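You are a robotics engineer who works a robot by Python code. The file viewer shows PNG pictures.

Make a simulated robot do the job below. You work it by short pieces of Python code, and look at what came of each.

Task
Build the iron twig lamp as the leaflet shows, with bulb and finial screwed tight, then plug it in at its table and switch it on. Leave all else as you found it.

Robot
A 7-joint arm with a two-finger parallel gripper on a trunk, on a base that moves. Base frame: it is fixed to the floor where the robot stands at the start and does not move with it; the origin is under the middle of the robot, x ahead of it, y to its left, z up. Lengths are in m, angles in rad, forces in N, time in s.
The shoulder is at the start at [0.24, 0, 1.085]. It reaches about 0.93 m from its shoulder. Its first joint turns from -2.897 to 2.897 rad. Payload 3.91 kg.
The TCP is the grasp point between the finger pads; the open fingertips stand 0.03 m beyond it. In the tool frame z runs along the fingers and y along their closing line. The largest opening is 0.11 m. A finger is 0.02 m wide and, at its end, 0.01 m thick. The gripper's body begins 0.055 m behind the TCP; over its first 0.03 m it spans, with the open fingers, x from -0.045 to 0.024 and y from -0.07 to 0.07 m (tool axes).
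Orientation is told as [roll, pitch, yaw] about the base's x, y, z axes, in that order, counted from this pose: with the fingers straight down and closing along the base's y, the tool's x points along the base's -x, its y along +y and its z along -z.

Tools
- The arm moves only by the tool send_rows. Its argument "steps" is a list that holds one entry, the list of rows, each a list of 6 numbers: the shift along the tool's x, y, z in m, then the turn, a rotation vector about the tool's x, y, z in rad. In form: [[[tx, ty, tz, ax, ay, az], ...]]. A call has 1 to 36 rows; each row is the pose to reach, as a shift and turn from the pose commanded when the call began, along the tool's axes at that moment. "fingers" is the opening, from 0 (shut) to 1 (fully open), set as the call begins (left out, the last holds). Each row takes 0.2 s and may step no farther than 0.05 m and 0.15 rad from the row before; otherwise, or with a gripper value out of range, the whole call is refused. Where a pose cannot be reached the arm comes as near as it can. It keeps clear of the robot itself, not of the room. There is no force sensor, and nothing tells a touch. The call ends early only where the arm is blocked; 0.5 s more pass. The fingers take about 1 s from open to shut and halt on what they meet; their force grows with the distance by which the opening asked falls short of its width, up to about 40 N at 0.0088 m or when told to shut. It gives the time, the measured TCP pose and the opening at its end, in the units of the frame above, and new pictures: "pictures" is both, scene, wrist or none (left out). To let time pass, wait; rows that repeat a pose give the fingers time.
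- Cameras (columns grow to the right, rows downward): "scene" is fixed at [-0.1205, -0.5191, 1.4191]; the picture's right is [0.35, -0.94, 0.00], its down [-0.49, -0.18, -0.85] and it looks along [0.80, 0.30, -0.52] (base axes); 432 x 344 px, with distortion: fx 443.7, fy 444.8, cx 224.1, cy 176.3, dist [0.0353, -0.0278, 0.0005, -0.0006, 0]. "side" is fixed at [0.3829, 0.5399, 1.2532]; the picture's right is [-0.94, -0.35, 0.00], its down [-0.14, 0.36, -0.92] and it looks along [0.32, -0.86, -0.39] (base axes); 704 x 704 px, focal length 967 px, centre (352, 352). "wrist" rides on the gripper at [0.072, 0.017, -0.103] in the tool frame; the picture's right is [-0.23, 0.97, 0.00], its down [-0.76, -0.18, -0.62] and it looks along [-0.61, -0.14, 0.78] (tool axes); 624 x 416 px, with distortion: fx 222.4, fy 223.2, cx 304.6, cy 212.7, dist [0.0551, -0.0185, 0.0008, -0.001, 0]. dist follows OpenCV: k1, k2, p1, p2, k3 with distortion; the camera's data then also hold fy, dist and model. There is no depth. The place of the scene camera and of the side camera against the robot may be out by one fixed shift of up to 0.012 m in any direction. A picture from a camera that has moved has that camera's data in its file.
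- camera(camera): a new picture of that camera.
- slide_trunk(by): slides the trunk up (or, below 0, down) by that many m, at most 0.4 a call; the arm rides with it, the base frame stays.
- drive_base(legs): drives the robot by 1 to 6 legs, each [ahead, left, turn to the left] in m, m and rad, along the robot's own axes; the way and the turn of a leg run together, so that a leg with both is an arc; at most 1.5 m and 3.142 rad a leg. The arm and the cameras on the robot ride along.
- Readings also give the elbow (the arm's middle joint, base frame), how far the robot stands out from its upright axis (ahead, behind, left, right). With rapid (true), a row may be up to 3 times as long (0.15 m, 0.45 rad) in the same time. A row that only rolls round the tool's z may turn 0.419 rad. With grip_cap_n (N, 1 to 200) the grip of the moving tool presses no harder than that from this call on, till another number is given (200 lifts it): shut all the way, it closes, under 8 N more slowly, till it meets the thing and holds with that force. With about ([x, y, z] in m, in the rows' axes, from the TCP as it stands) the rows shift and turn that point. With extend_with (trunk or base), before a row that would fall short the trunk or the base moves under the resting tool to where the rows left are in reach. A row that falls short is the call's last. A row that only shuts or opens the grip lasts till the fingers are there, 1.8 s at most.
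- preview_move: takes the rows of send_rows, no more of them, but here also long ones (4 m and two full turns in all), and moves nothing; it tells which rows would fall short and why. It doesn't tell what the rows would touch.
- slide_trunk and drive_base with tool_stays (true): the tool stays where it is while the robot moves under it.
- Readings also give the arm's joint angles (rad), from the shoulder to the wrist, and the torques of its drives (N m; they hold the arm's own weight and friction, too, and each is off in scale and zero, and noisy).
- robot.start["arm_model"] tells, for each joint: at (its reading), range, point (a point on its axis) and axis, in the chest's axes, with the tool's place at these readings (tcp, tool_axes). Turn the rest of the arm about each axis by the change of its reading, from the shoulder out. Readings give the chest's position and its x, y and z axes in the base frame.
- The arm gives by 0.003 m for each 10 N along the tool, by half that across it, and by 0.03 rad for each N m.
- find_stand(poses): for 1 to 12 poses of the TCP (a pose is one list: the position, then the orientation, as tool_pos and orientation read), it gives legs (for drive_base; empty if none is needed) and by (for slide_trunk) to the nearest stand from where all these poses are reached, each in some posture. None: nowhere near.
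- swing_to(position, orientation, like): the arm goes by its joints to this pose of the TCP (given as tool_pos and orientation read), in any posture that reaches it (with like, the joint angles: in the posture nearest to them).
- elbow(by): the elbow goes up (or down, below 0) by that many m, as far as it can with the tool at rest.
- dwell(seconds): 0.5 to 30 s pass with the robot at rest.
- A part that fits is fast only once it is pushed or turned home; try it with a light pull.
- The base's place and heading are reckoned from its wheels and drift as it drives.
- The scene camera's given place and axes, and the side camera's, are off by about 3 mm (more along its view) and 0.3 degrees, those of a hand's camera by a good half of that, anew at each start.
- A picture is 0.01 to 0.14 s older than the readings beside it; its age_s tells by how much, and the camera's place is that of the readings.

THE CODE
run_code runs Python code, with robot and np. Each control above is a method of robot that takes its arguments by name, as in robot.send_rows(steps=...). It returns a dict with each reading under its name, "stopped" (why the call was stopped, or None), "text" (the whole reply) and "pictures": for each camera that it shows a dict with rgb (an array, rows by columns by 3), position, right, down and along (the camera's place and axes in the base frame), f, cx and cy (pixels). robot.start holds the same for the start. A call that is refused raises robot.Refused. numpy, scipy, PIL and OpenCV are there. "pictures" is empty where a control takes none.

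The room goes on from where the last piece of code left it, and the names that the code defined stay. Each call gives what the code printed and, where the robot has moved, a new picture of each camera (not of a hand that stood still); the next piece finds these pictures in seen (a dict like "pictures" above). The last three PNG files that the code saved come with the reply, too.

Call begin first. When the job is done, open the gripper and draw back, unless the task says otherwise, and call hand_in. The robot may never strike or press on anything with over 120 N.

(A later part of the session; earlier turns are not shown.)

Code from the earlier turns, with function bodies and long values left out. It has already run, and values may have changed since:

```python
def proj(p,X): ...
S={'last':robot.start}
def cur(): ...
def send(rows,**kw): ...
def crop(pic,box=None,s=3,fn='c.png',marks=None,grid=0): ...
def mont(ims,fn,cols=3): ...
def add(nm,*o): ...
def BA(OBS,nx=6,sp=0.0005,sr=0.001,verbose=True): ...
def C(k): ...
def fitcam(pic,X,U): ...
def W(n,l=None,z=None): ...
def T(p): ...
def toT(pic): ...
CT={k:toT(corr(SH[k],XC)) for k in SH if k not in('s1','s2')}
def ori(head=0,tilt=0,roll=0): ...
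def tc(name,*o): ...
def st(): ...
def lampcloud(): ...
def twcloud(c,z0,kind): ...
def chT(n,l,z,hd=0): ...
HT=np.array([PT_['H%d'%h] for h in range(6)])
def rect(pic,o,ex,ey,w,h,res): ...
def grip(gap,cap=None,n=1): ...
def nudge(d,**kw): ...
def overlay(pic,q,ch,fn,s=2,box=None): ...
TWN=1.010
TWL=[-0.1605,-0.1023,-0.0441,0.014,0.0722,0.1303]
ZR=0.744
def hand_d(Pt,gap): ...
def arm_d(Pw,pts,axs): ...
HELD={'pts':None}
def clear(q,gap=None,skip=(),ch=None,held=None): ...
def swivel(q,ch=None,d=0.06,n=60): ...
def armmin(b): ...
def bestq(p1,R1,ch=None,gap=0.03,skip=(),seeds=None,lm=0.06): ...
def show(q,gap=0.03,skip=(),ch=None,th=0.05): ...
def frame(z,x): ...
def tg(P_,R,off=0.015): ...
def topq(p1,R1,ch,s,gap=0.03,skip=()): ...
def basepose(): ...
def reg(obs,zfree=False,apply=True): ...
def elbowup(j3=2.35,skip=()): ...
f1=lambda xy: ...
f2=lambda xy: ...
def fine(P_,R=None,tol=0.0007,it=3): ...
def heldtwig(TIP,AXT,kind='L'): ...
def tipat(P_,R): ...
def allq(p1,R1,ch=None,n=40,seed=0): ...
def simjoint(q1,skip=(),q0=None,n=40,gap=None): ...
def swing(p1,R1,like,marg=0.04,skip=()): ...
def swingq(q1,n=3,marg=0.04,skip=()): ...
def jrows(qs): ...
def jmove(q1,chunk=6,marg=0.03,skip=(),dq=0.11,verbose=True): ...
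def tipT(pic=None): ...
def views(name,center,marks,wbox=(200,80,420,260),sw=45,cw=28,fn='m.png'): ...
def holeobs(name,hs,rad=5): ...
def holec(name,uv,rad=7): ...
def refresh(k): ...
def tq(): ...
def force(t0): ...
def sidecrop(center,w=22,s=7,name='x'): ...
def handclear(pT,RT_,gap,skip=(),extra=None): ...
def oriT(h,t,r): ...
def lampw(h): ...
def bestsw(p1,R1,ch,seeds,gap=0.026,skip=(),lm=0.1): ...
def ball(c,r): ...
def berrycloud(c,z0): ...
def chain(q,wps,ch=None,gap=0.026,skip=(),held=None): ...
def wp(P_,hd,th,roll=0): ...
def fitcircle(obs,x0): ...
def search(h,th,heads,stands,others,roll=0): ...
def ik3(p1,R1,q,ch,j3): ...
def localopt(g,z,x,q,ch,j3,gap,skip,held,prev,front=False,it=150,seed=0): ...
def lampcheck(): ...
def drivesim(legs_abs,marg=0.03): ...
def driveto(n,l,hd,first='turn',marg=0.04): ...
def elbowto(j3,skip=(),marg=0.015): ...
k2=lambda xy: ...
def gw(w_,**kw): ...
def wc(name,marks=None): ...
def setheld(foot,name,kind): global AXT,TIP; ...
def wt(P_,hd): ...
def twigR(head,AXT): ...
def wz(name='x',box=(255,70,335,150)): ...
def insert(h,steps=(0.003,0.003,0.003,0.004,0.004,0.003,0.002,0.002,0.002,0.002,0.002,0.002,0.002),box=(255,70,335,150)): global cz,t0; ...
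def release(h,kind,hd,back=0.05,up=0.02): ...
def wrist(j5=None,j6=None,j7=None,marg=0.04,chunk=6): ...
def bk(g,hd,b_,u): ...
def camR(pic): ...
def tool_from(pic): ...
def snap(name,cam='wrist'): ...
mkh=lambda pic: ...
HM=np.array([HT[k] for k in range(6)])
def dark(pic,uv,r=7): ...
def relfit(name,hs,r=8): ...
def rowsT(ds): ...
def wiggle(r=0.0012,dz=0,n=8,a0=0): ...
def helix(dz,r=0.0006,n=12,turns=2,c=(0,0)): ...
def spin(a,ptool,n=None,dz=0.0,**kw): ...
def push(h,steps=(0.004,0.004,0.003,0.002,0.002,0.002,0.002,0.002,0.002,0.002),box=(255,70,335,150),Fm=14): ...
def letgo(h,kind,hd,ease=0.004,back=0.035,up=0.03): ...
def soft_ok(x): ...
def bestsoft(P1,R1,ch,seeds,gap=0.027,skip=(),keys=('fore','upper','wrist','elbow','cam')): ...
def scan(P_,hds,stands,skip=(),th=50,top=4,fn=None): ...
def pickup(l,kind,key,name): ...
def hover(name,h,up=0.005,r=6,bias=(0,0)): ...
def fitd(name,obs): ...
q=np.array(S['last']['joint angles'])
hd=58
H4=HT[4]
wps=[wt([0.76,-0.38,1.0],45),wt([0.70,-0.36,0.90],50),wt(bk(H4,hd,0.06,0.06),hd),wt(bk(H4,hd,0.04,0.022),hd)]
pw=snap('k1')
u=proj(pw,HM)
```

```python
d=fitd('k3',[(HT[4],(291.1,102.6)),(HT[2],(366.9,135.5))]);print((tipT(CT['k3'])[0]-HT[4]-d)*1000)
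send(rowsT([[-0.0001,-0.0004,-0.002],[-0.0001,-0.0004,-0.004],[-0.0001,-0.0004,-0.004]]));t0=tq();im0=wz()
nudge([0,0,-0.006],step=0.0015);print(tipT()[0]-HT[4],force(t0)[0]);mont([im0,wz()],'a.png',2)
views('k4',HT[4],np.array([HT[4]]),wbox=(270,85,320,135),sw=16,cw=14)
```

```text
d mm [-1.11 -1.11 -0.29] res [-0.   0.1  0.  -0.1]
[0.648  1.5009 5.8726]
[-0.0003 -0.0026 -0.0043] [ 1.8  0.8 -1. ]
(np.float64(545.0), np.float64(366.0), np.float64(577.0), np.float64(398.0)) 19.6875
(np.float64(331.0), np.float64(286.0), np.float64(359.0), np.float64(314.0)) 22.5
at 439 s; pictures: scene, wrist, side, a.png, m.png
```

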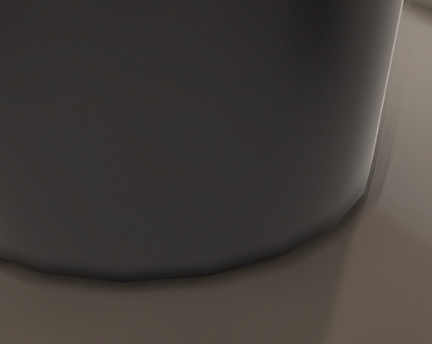

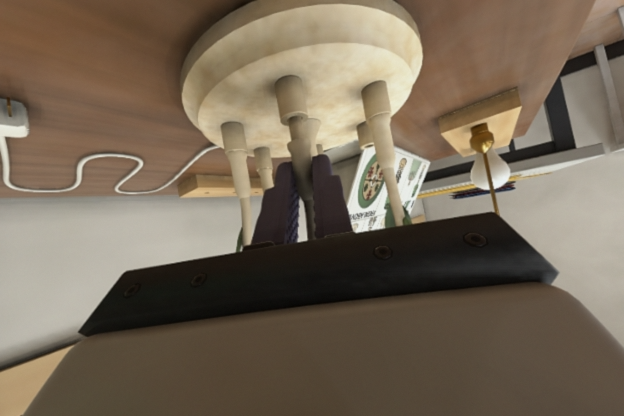

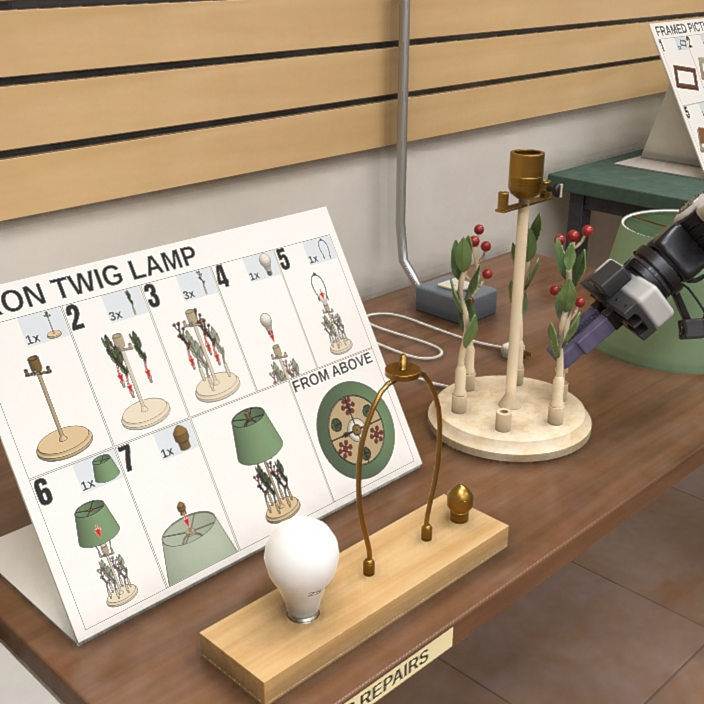

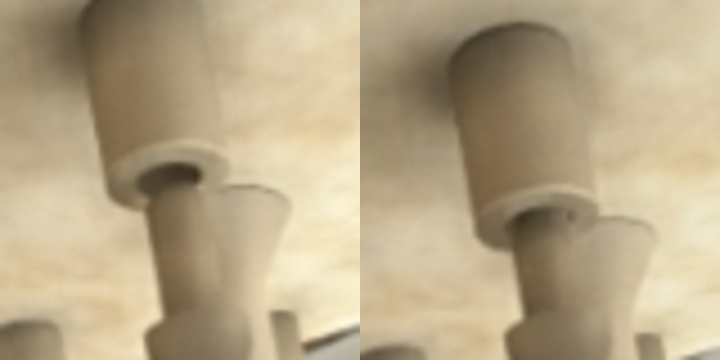

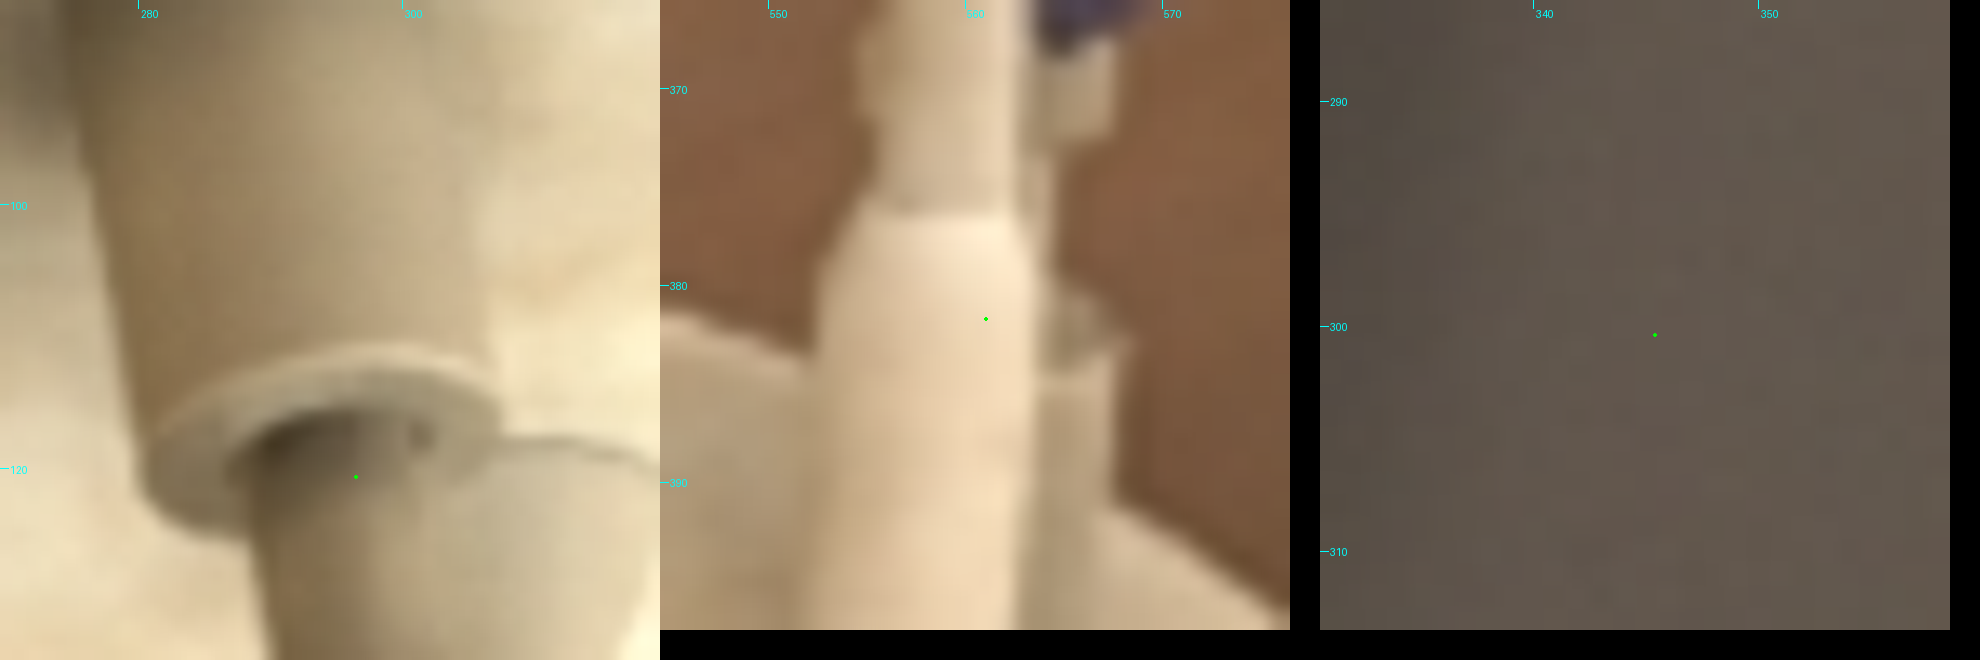

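```python
push(4)
```

```text
0.004 [ 0.0008 -0.0015 -0.0082] [-0.2  0.7 -0.1] (0.097, 'shade')
0.008 [ 0.0007 -0.0015 -0.0127] [ 0.4  0.7 -0.3] (0.096, 'shade')
0.011 [ 0.     -0.0024 -0.0147] [-0.6  1.5  0.3] (0.095, 'shade')
0.013 [ 0.0001 -0.002  -0.0176] [0.3 0.2 0.3] (0.094, 'shade')
0.015 [ 0.0005 -0.0016 -0.0191] [0.2 0.8 2.3] (0.094, 'shade')
0.017 [ 0.0004 -0.0015 -0.0192] [-2.7 -1.2  8.1] (0.092, 'shade')
0.019 [ 0.0003 -0.0015 -0.0192] [-0.9  1.5 12. ] (0.094, 'shade')
0.021 [ 0.0004 -0.0015 -0.0193] [-1.   0.2 17.5] (0.095, 'shade')
at 442 s; pictures: scene, wrist, side, m.png
```

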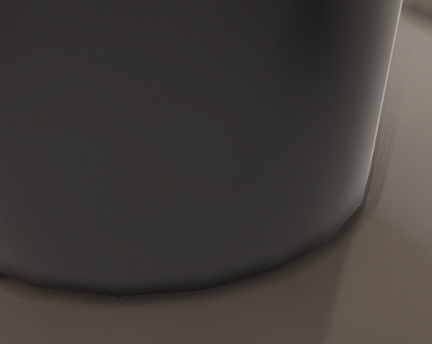

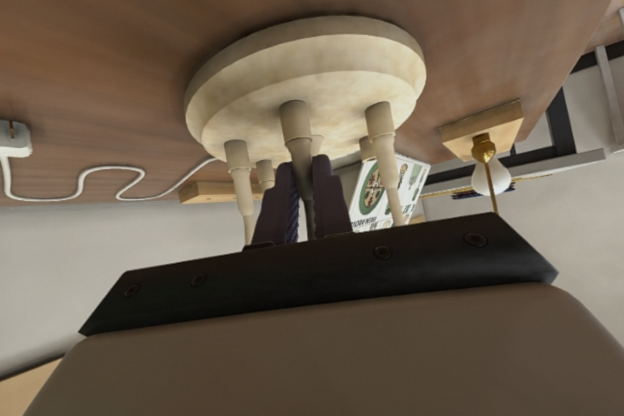

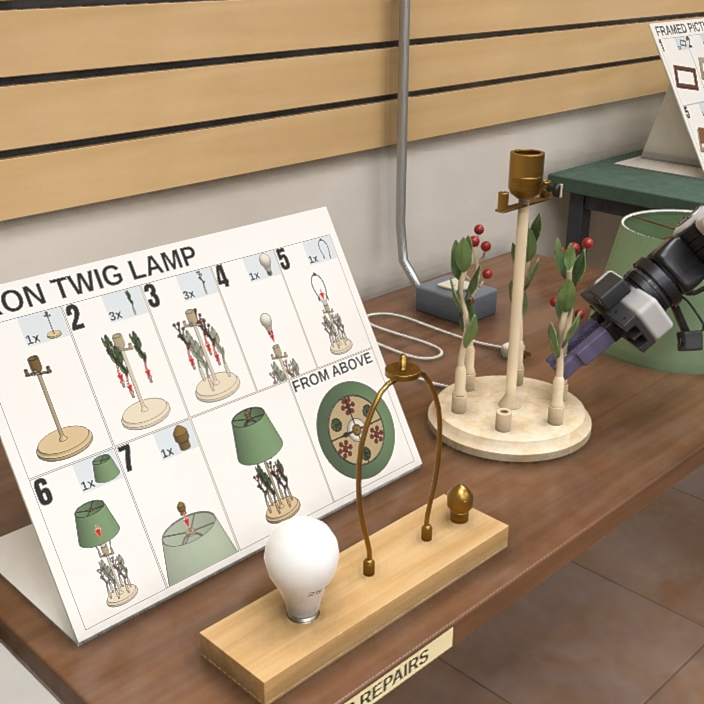

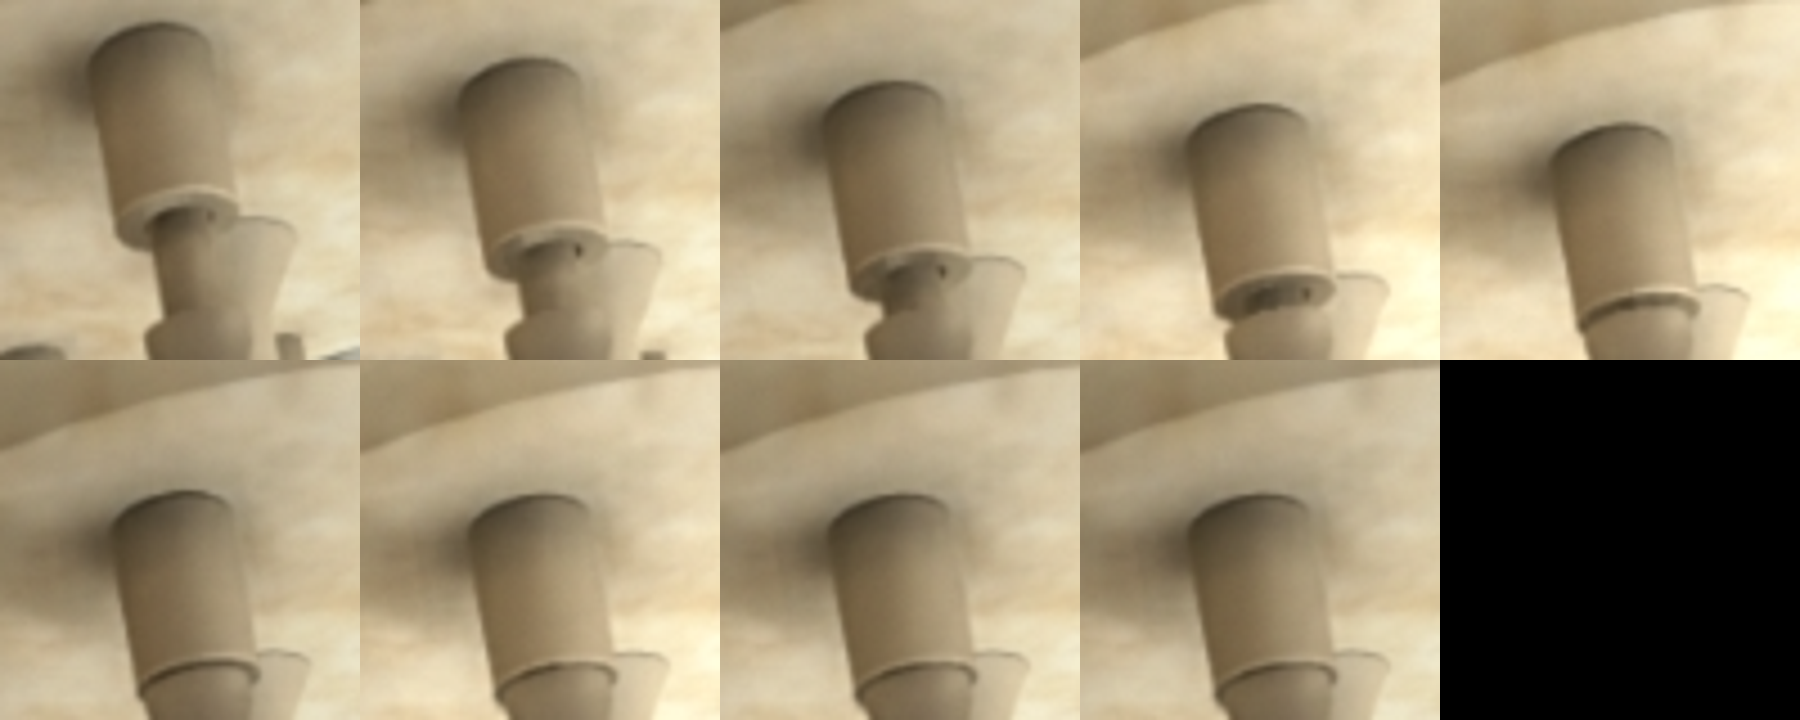

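```python
im=letgo(4,'B',58,ease=0.005,back=0.04,up=0.015);crop(CT['x'],(220,70,400,170),7,'a.png',None,10)
p,R=cur();P0=T(p);print(P0)
q=np.array(S['last']['joint angles'])
wps=[(P0+[-0.013,-0.022,0.015],R),(np.array([0.70,-0.38,0.93]),ori(50,50,0)),(np.array([0.78,-0.50,1.06]),ori(45,50,0))]
qs=chain(q,wps,gap=0.027)
```

```text
[ 0.4 -0.2  5.2]
[ 0.657 -0.315  0.817] [-1.531, 1.506, 2.206, 2.211, -0.265, -1.463, -2.075] {}
[ 0.6567 -0.3154  0.8167]
ok   [ 0.644 -0.337  0.832] [-1.53  1.51  2.2   2.3  -0.27 -1.54 -2.09] elb [ 0.33 -0.24  1.12] {'finger': (0.031, 'T4')}
ok   [ 0.7  -0.38  0.93] [-1.44  1.63  1.93  2.36 -0.52 -1.56 -1.95] elb [ 0.37 -0.24  1.17] {'finger': (0.03, 'T4')}
ok   [ 0.78 -0.5   1.06] [-1.08  1.74  1.57  2.23 -0.88 -1.77 -1.88] elb [ 0.49 -0.3   1.22] {}
at 445 s; pictures: scene, wrist, side, a.png
```

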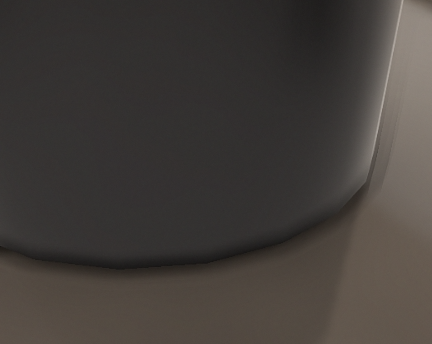

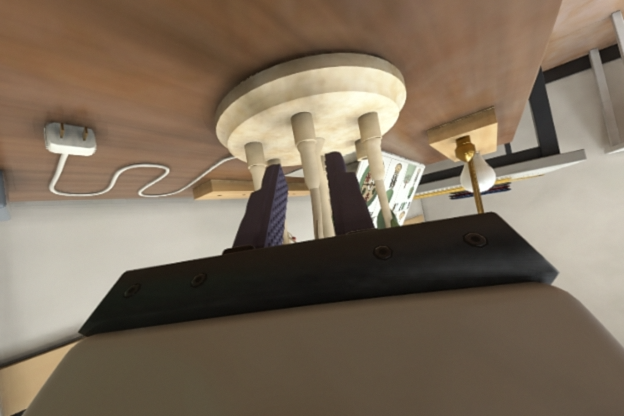

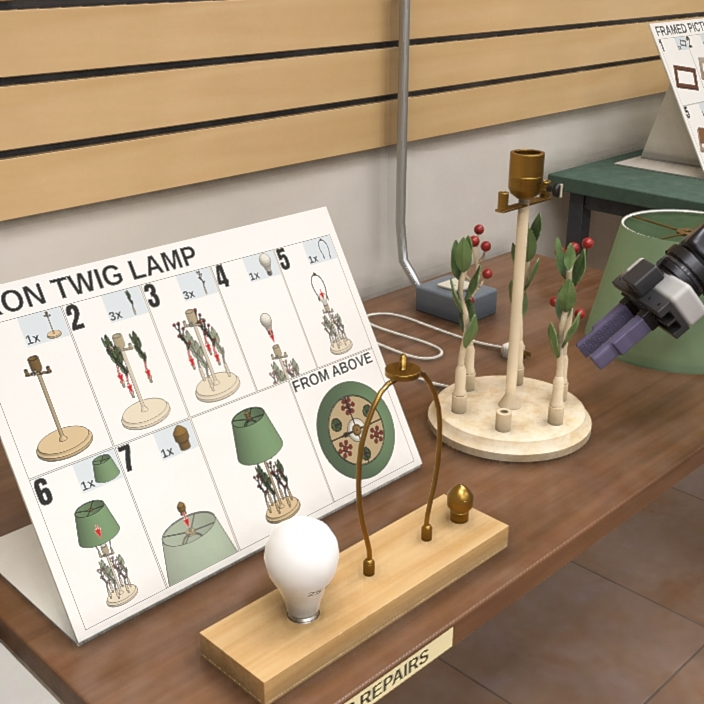

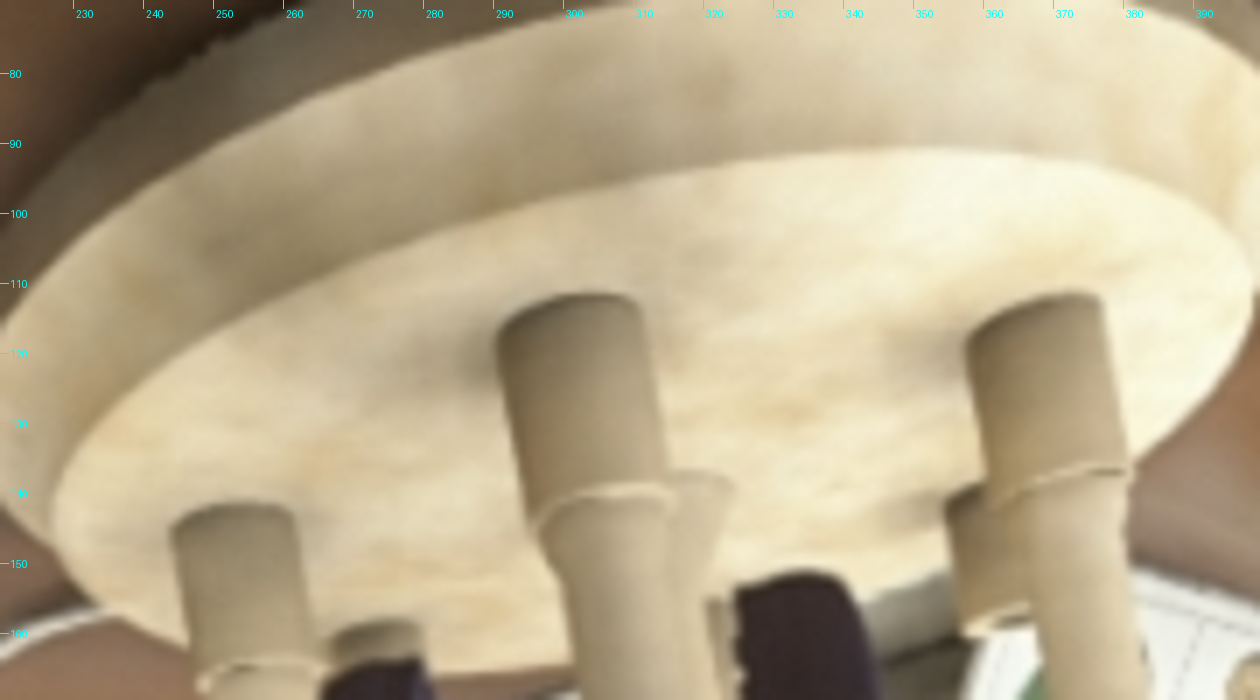

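```python
snap('pl0');gw(wps[0],marg=0.02);robot.dwell(seconds=0.5);snap('pl1')
gw((np.array([0.72,-0.37,0.90]),ori(30,45,0)),marg=0.02);robot.dwell(seconds=0.5);snap('pl2')
gw((np.array([0.82,-0.40,0.93]),ori(10,35,0)),marg=0.02);robot.dwell(seconds=0.5);snap('pl3')
mont([crop(CT['pl2'],None,1.5,None,None,50),crop(CT['pl3'],None,1.5,None,None,50)],'m.png',2)
```

```text
[ 0.643 -0.338  0.831] [-1.532, 1.511, 2.204, 2.29, -0.267, -1.534, -2.094] {}
[ 0.722 -0.368  0.898] [-1.511, 1.752, 2.042, 2.286, -0.494, -1.052, -1.747] {'body': (0.03, 'T4')}
[ 0.819 -0.4    0.931] [-1.295, 1.894, 1.974, 1.979, -1.105, -0.717, -1.152] {}
at 451 s; pictures: scene, wrist, side, m.png
```

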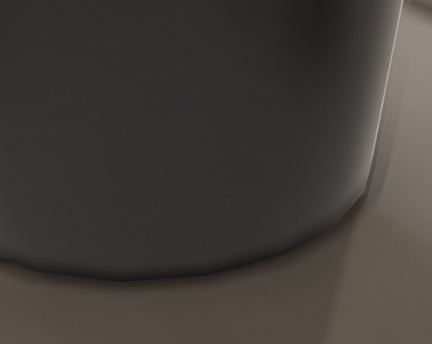

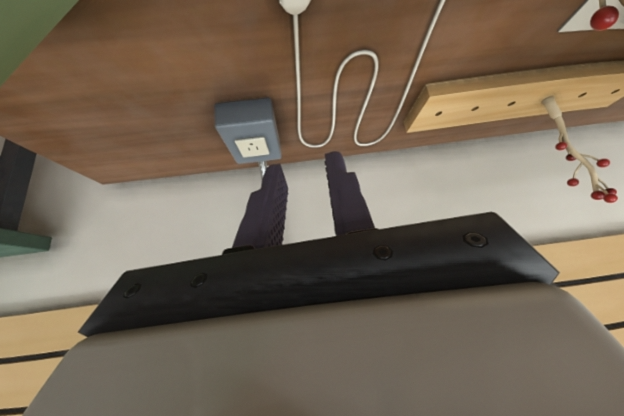

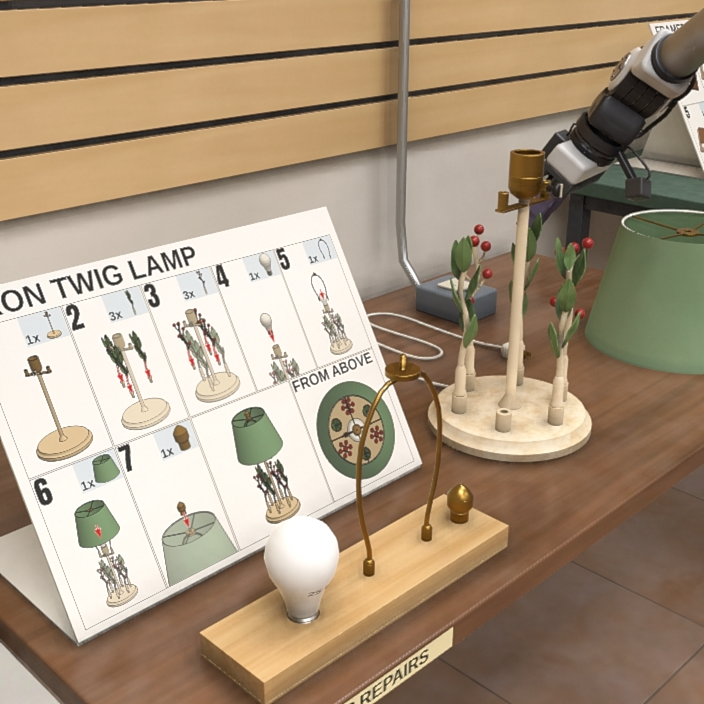

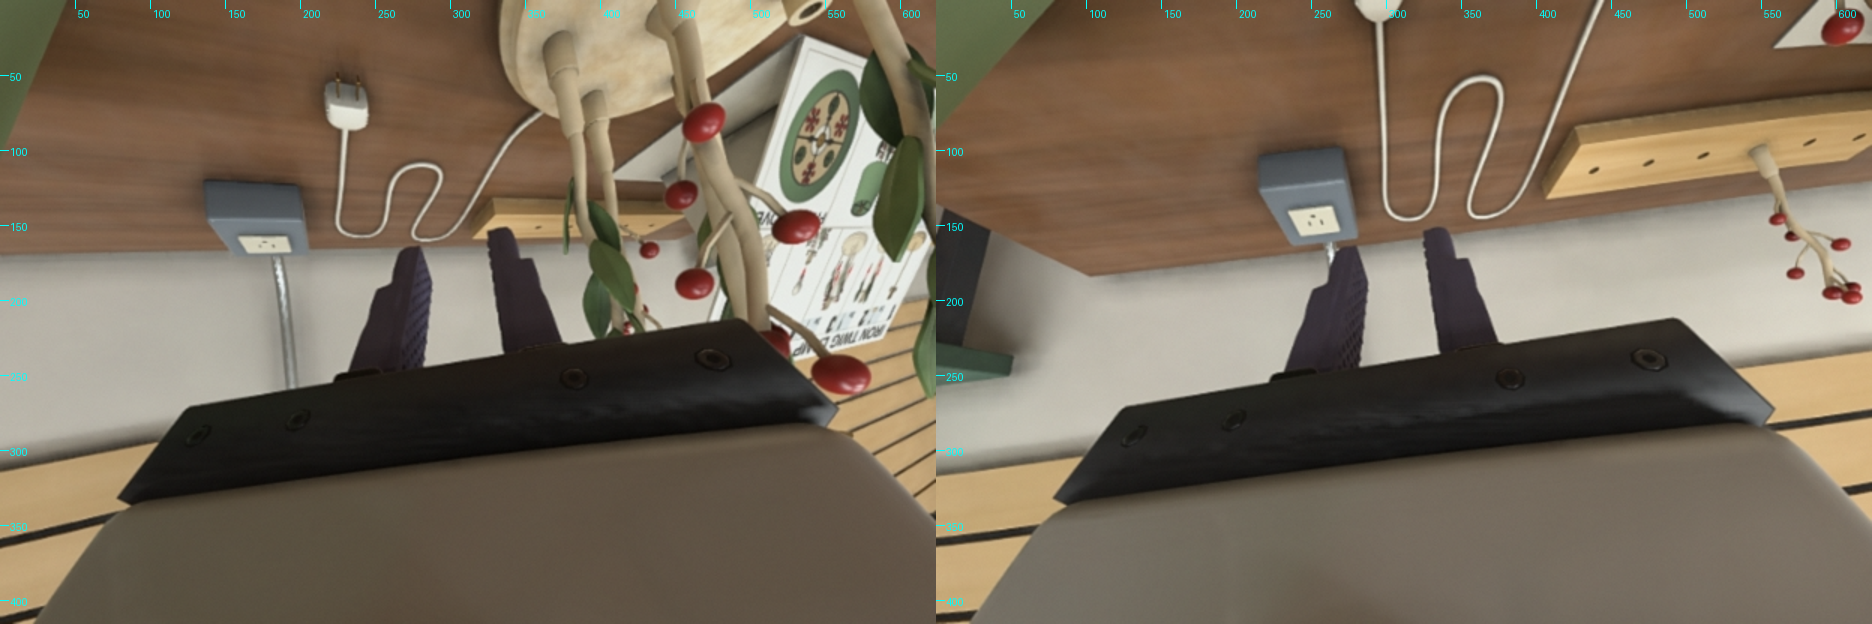

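```python
gw((np.array([0.80,-0.50,1.12]),ori(20,50,0)),marg=0.04)
driveto(0.2,-0.37,0.0)
q=np.array(S['last']['joint angles']);HD=85;g4=np.array([TWN,TWL[3],ZR+0.024])
wps=[(np.array([0.99,-0.22,1.02]),ori(55,45,0)),wp(bk(g4,HD,0.11,0.12),HD,50),wp(bk(g4,HD,0.07,0.07),HD,50),wp(bk(g4,HD,0.04,0.025),HD,50),wp(g4,HD,50)]
qs=chain(q,wps,gap=0.027,skip=['rack2'])
for x in swivel(qs[-1],None,0.12,6): print(np.round(x,2),{k:v for k,v in clear(x,0.027,['rack2','tw4']).items() if v[0]<0.06})
```

```text
[ 0.799 -0.5    1.119] [-1.293, 1.878, 1.456, 2.251, -1.002, -1.302, -1.485] {}
drive clearance {}
drive None [ 0.2   -0.375  0.007]
ok   [ 0.99 -0.22  1.02] [-1.02  1.77  1.71  1.93 -0.96 -1.61 -1.9 ] elb [ 0.65 -0.09  1.23] {}
ok   [ 0.999 -0.109  0.899] [-0.92  1.57  1.92  1.51 -0.85 -1.7  -2.16] elb [ 0.68 -0.11  1.15] {}
ok   [ 1.003 -0.069  0.849] [-0.93  1.5   1.98  1.39 -0.78 -1.58 -2.13] elb [ 0.68 -0.11  1.13] {'finger': (0.033, 'tw4')}
ok   [ 1.005 -0.039  0.804] [-0.91  1.43  2.02  1.26 -0.74 -1.47 -2.11] elb [ 0.68 -0.11  1.1 ] {'finger': (0.018, 'tw4')}
ok   [1.009 0.001 0.779] [-0.91  1.39  2.04  1.11 -0.72 -1.36 -2.05] elb [ 0.68 -0.12  1.08] {'finger': (0.005, 'tw4'), 'body': (0.013, 'tw4'), 'elbow': (0.027, 'lamp'), 'fore': (0.027, 'leaflet')}
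[-0.98  1.12  1.61  1.11 -0.3  -1.5  -1.81] {'finger': (0.035, 'table'), 'cam': (0.05, 'table'), 'upper': (0.05, 'lamp'), 'elbow': (0.013, 'lamp'), 'fore': (-0.018, 'T1')}
[-0.98  1.16  1.68  1.11 -0.38 -1.48 -1.85] {'finger': (0.035, 'table'), 'cam': (0.05, 'table'), 'upper': (0.052, 'lamp'), 'elbow': (0.013, 'lamp'), 'fore': (-0.008, 'T1')}
[-0.97  1.21  1.76  1.11 -0.45 -1.46 -1.89] {'finger': (0.035, 'table'), 'cam': (0.05, 'table'), 'upper': (0.055, 'lamp'), 'elbow': (0.015, 'lamp'), 'fore': (0.002, 'T1')}
[-0.96  1.25  1.83  1.11 -0.52 -1.44 -1.94] {'finger': (0.035, 'table'), 'cam': (0.05, 'table'), 'upper': (0.059, 'lamp'), 'elbow': (0.017, 'lamp'), 'fore': (0.012, 'T1')}
[-0.94  1.3   1.9   1.11 -0.59 -1.42 -1.98] {'finger': (0.035, 'table'), 'cam': (0.05, 'table'), 'elbow': (0.021, 'lamp'), 'fore': (0.021, 'T1')}
[-0.93  1.34  1.97  1.11 -0.65 -1.39 -2.02] {'finger': (0.035, 'table'), 'cam': (0.05, 'table'), 'elbow': (0.026, 'lamp'), 'fore': (0.026, 'leaflet')}
[-0.91  1.39  2.04  1.11 -0.72 -1.36 -2.05] {'finger': (0.035, 'table'), 'cam': (0.05, 'table'), 'elbow': (0.027, 'lamp'), 'fore': (0.027, 'leaflet')}
[-0.88  1.43  2.11  1.11 -0.79 -1.33 -2.09] {'finger': (0.035, 'table'), 'cam': (0.05, 'table'), 'elbow': (0.029, 'lamp'), 'fore': (0.028, 'leaflet')}
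[-0.86  1.47  2.19  1.11 -0.86 -1.29 -2.12] {'finger': (0.035, 'table'), 'cam': (0.05, 'table'), 'elbow': (0.031, 'lamp'), 'fore': (0.031, 'leaflet')}
[-0.83  1.5   2.26  1.11 -0.93 -1.26 -2.15] {'finger': (0.035, 'table'), 'cam': (0.05, 'table'), 'elbow': (0.034, 'lamp'), 'fore': (0.035, 'leaflet')}
[-0.8   1.54  2.34  1.11 -0.99 -1.22 -2.18] {'finger': (0.035, 'table'), 'cam': (0.05, 'table'), 'elbow': (0.038, 'lamp'), 'fore': (0.04, 'leaflet')}
[-0.76  1.57  2.41  1.11 -1.06 -1.18 -2.21] {'finger': (0.035, 'table'), 'cam': (0.05, 'table'), 'elbow': (0.043, 'lamp'), 'fore': (0.045, 'leaflet')}
[-0.73  1.6   2.49  1.11 -1.12 -1.14 -2.23] {'finger': (0.035, 'table'), 'cam': (0.05, 'table'), 'elbow': (0.047, 'lamp'), 'fore': (0.051, 'leaflet')}
at 456 s; pictures: scene, wrist, side
```

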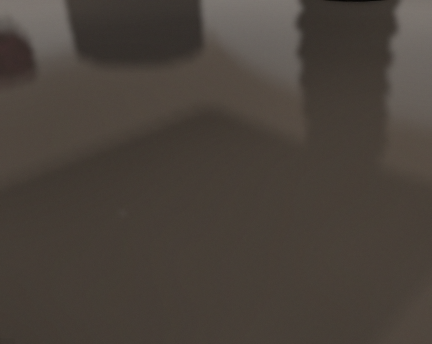

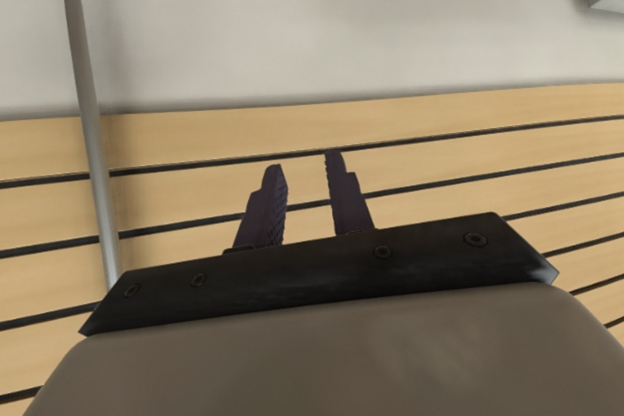

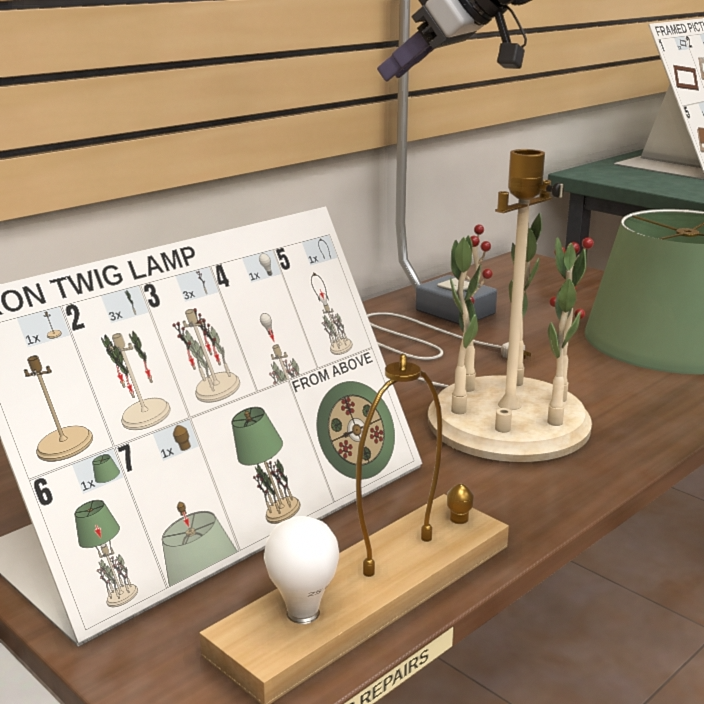

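```python
gw(wps[0],marg=0.035);gw(wps[1],marg=0.03);elbowto(2.15);gw(wps[2],marg=0.025);elbowto(2.3)
print(clear(np.array(S['last']['joint angles'])))
robot.dwell(seconds=0.5)
pw=snap('b4a');RK=np.array([[TWN,l,ZR] for l in TWL]+[[TWN,TWL[3],ZR+0.035]]);u=proj(pw,RK);print(np.round(u,1))
crop(pw,(220,0,400,180),5.5,'m.png',u,10)
```

```text
[ 0.99  -0.222  1.02 ] [-1.019, 1.758, 1.705, 1.932, -0.949, -1.623, -1.899] {}
[ 1.    -0.108  0.899] [-0.918, 1.574, 1.918, 1.511, -0.852, -1.703, -2.155] {}
elbow by 0.06 min clearance 0.064 [-0.82  1.76  2.15  1.51 -1.08 -1.53 -2.27]
   None [-0.827, 1.761, 2.147, 1.513, -1.075, -1.532, -2.274]
[ 1.003 -0.067  0.849] [-0.836, 1.676, 2.206, 1.398, -1.016, -1.433, -2.25] {'finger': (0.032, 'tw4')}
elbow by 0.018 min clearance 0.076 [-0.79  1.73  2.3   1.4  -1.1  -1.37 -2.29]
   None [-0.787, 1.745, 2.306, 1.403, -1.108, -1.367, -2.288]
{'finger': (0.033, 'tw4'), 'body': (0.077, 'wall'), 'cam': (0.095, 'rack2'), 'wrist': (0.11, 'wall'), 'upper': (0.124, 'lamp'), 'elbow': (0.096, 'lamp'), 'fore': (0.083, 'lamp')}
[[399.8 440.5]
 [219.2 -59.6]
 [271.9  44.5]
 [295.3  91.3]
 [308.5 117.5]
 [317.  134.3]
 [301.9 128.8]]
at 463 s; pictures: scene, wrist, side, m.png
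```

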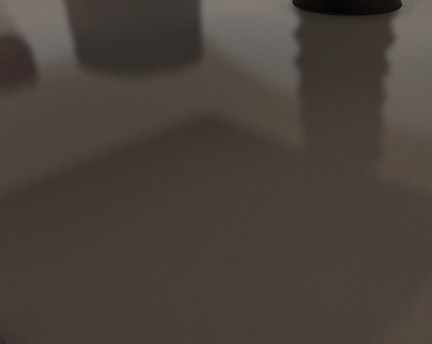

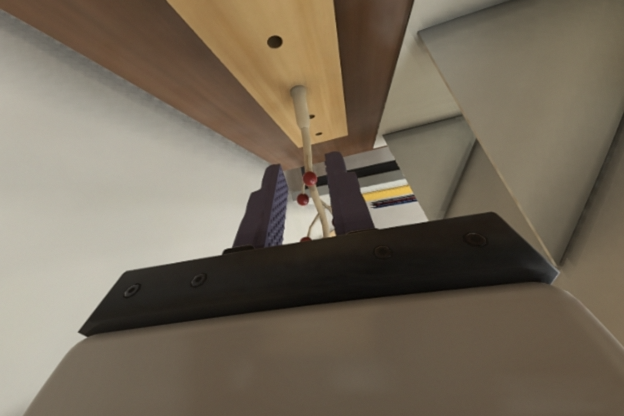

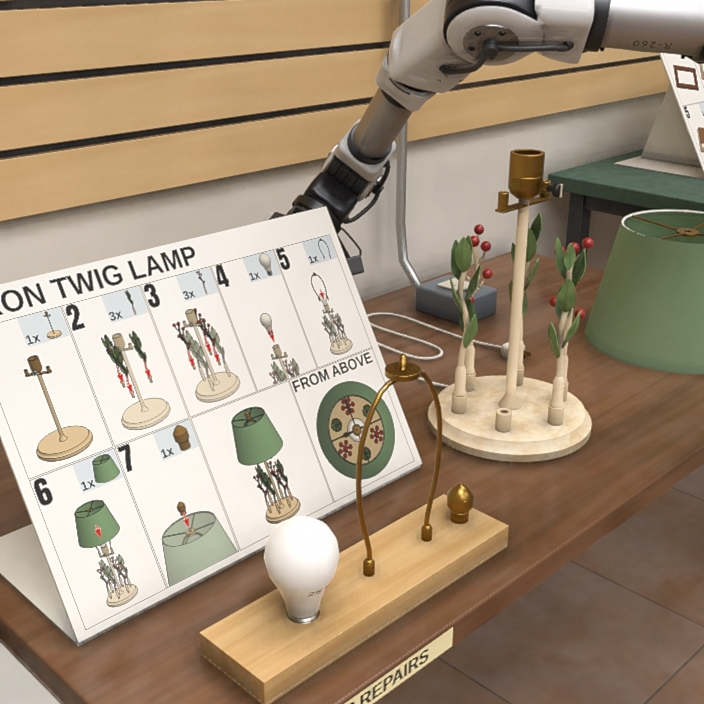

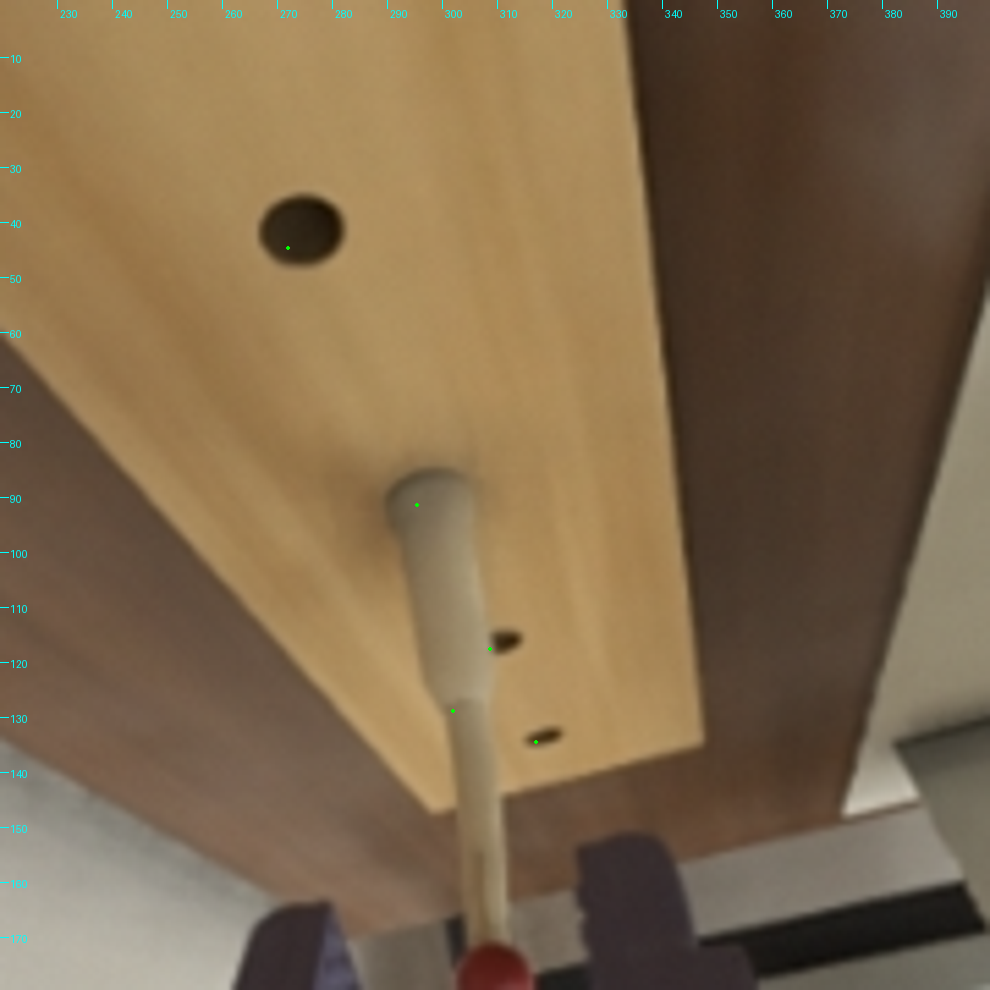

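```python
obs=[('b4a',[TWN,TWL[2],ZR],(274.4,41.3)),('b4a',[TWN,TWL[3],ZR],(297.8,89.4)),('b4a',[TWN,TWL[4],ZR],(310.6,116.2)),('b4a',[TWN,TWL[5],ZR],(318.4,133.5))]
reg(obs)
gw(wp(bk(g4,HD,0.04,0.025),HD,50),skip=['rack2'],marg=0.008);gw(wp(g4,HD,50),skip=['rack2','tw4'],marg=0.02,step=0.012);robot.dwell(seconds=0.5)
pw=snap('b4b');u=proj(pw,RK);print(np.round(u,1),pw['toolT'][0]-wp(g4,HD,50)[0])
mont([crop(pw,(230,70,370,240),5,None,u,10),crop(CT['p5b'],(230,70,370,240),5,None,None,10)],'m.png',2)
```

```text
reg mm/mrad [ 2.6  1.7  0.  -0.9] res [ 0.1 -0.1 -0.2  0.  -0.2  0.1  0.3 -0.1]
[ 1.007 -0.04   0.804] [-0.853, 1.557, 2.194, 1.285, -0.916, -1.388, -2.204] {'finger': (0.02, 'tw4')}
[1.006 0.003 0.777] [-0.88, 1.468, 2.18, 1.148, -0.843, -1.306, -2.131] {'fore': (0.027, 'leaflet')}
[[626.1 469.4]
 [ 32.3 -83.3]
 [239.1  98.2]
 [288.8 145.6]
 [309.2 165. ]
 [320.3 175.5]
 [298.7 201.8]] [-0.0057  0.002  -0.0007]
at 466 s; pictures: scene, wrist, side, m.png
```

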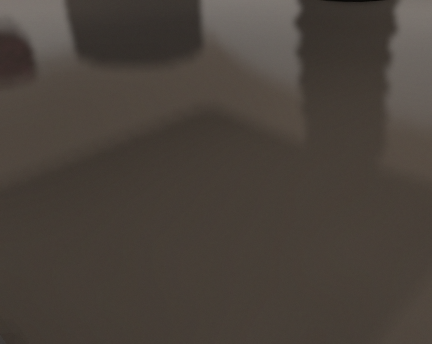

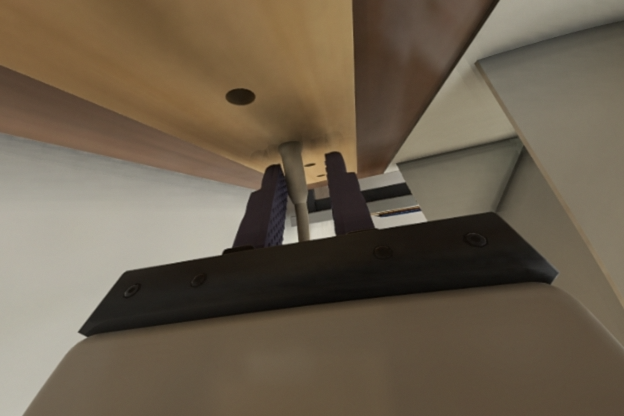

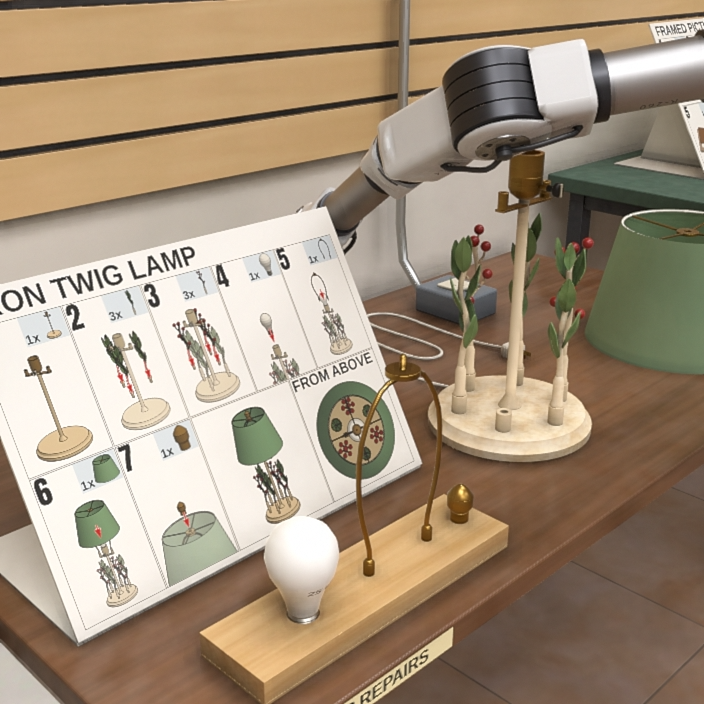

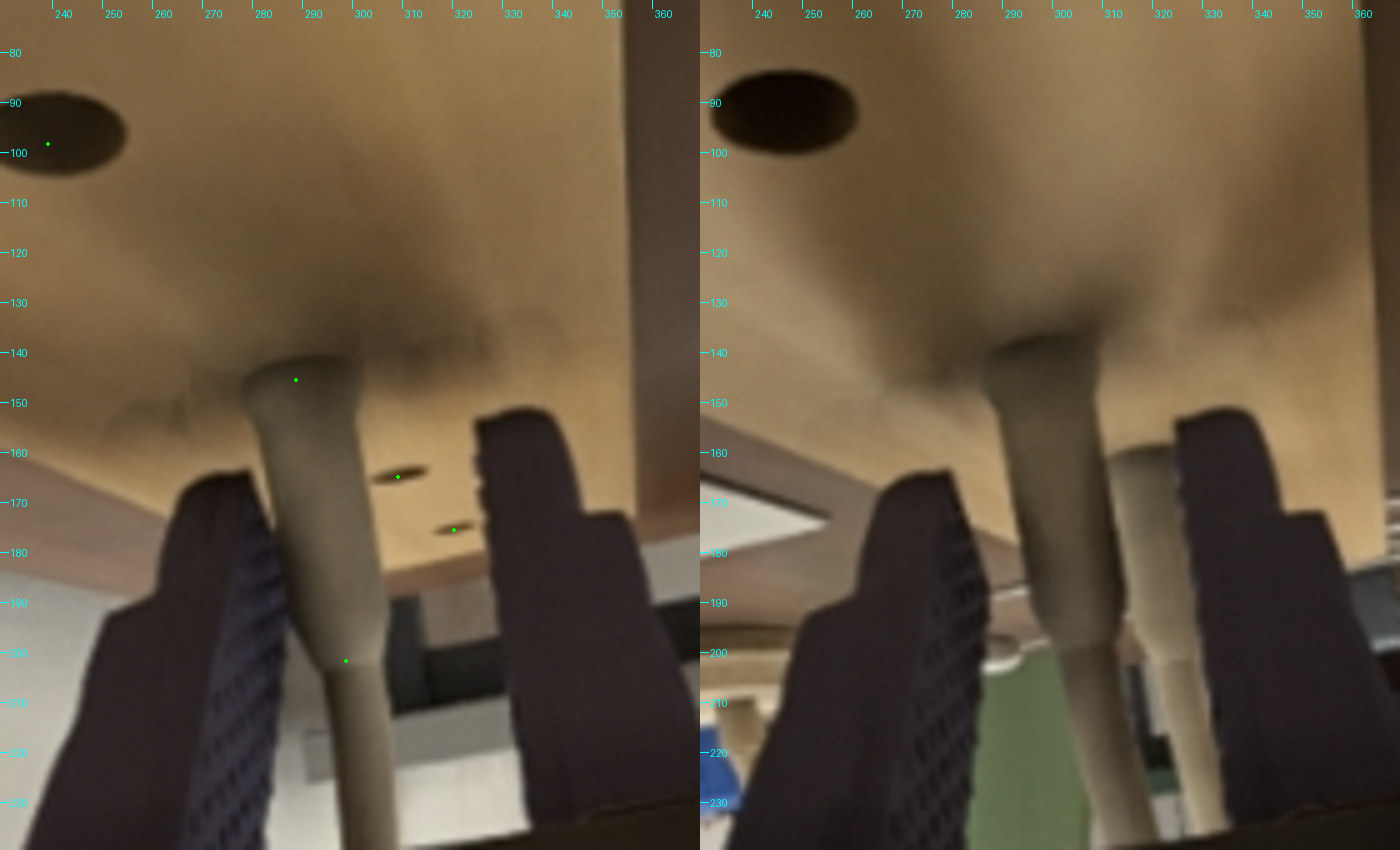

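```python
print(clear(np.array(S['last']['joint angles'])))
nudge([0.0043,-0.0012,0.001]);robot.dwell(seconds=0.5)
pw=snap('b4b');u=proj(pw,RK);print(pw['toolT'][0]-wp(g4,HD,50)[0])
mont([crop(pw,(230,70,370,240),5,None,u,10),crop(CT['p5b'],(230,70,370,240),5,None,None,10)],'m.png',2)
ps=snap('s1','side');mont([crop(ps,(480,120,600,240),5,None,None,10),crop(CT['k4s'],(480,120,600,240),5,None,None,10)],'a.png',2)
```

```text
{'finger': (0.002, 'tw4'), 'body': (0.012, 'tw4'), 'cam': (0.024, 'rack2'), 'wrist': (0.062, 'tw4'), 'upper': (0.077, 'lamp'), 'elbow': (0.038, 'lamp'), 'fore': (0.027, 'leaflet')}
[ 0.0006 -0.0011  0.0007]
at 467 s; pictures: scene, wrist, side, m.png, a.png
```

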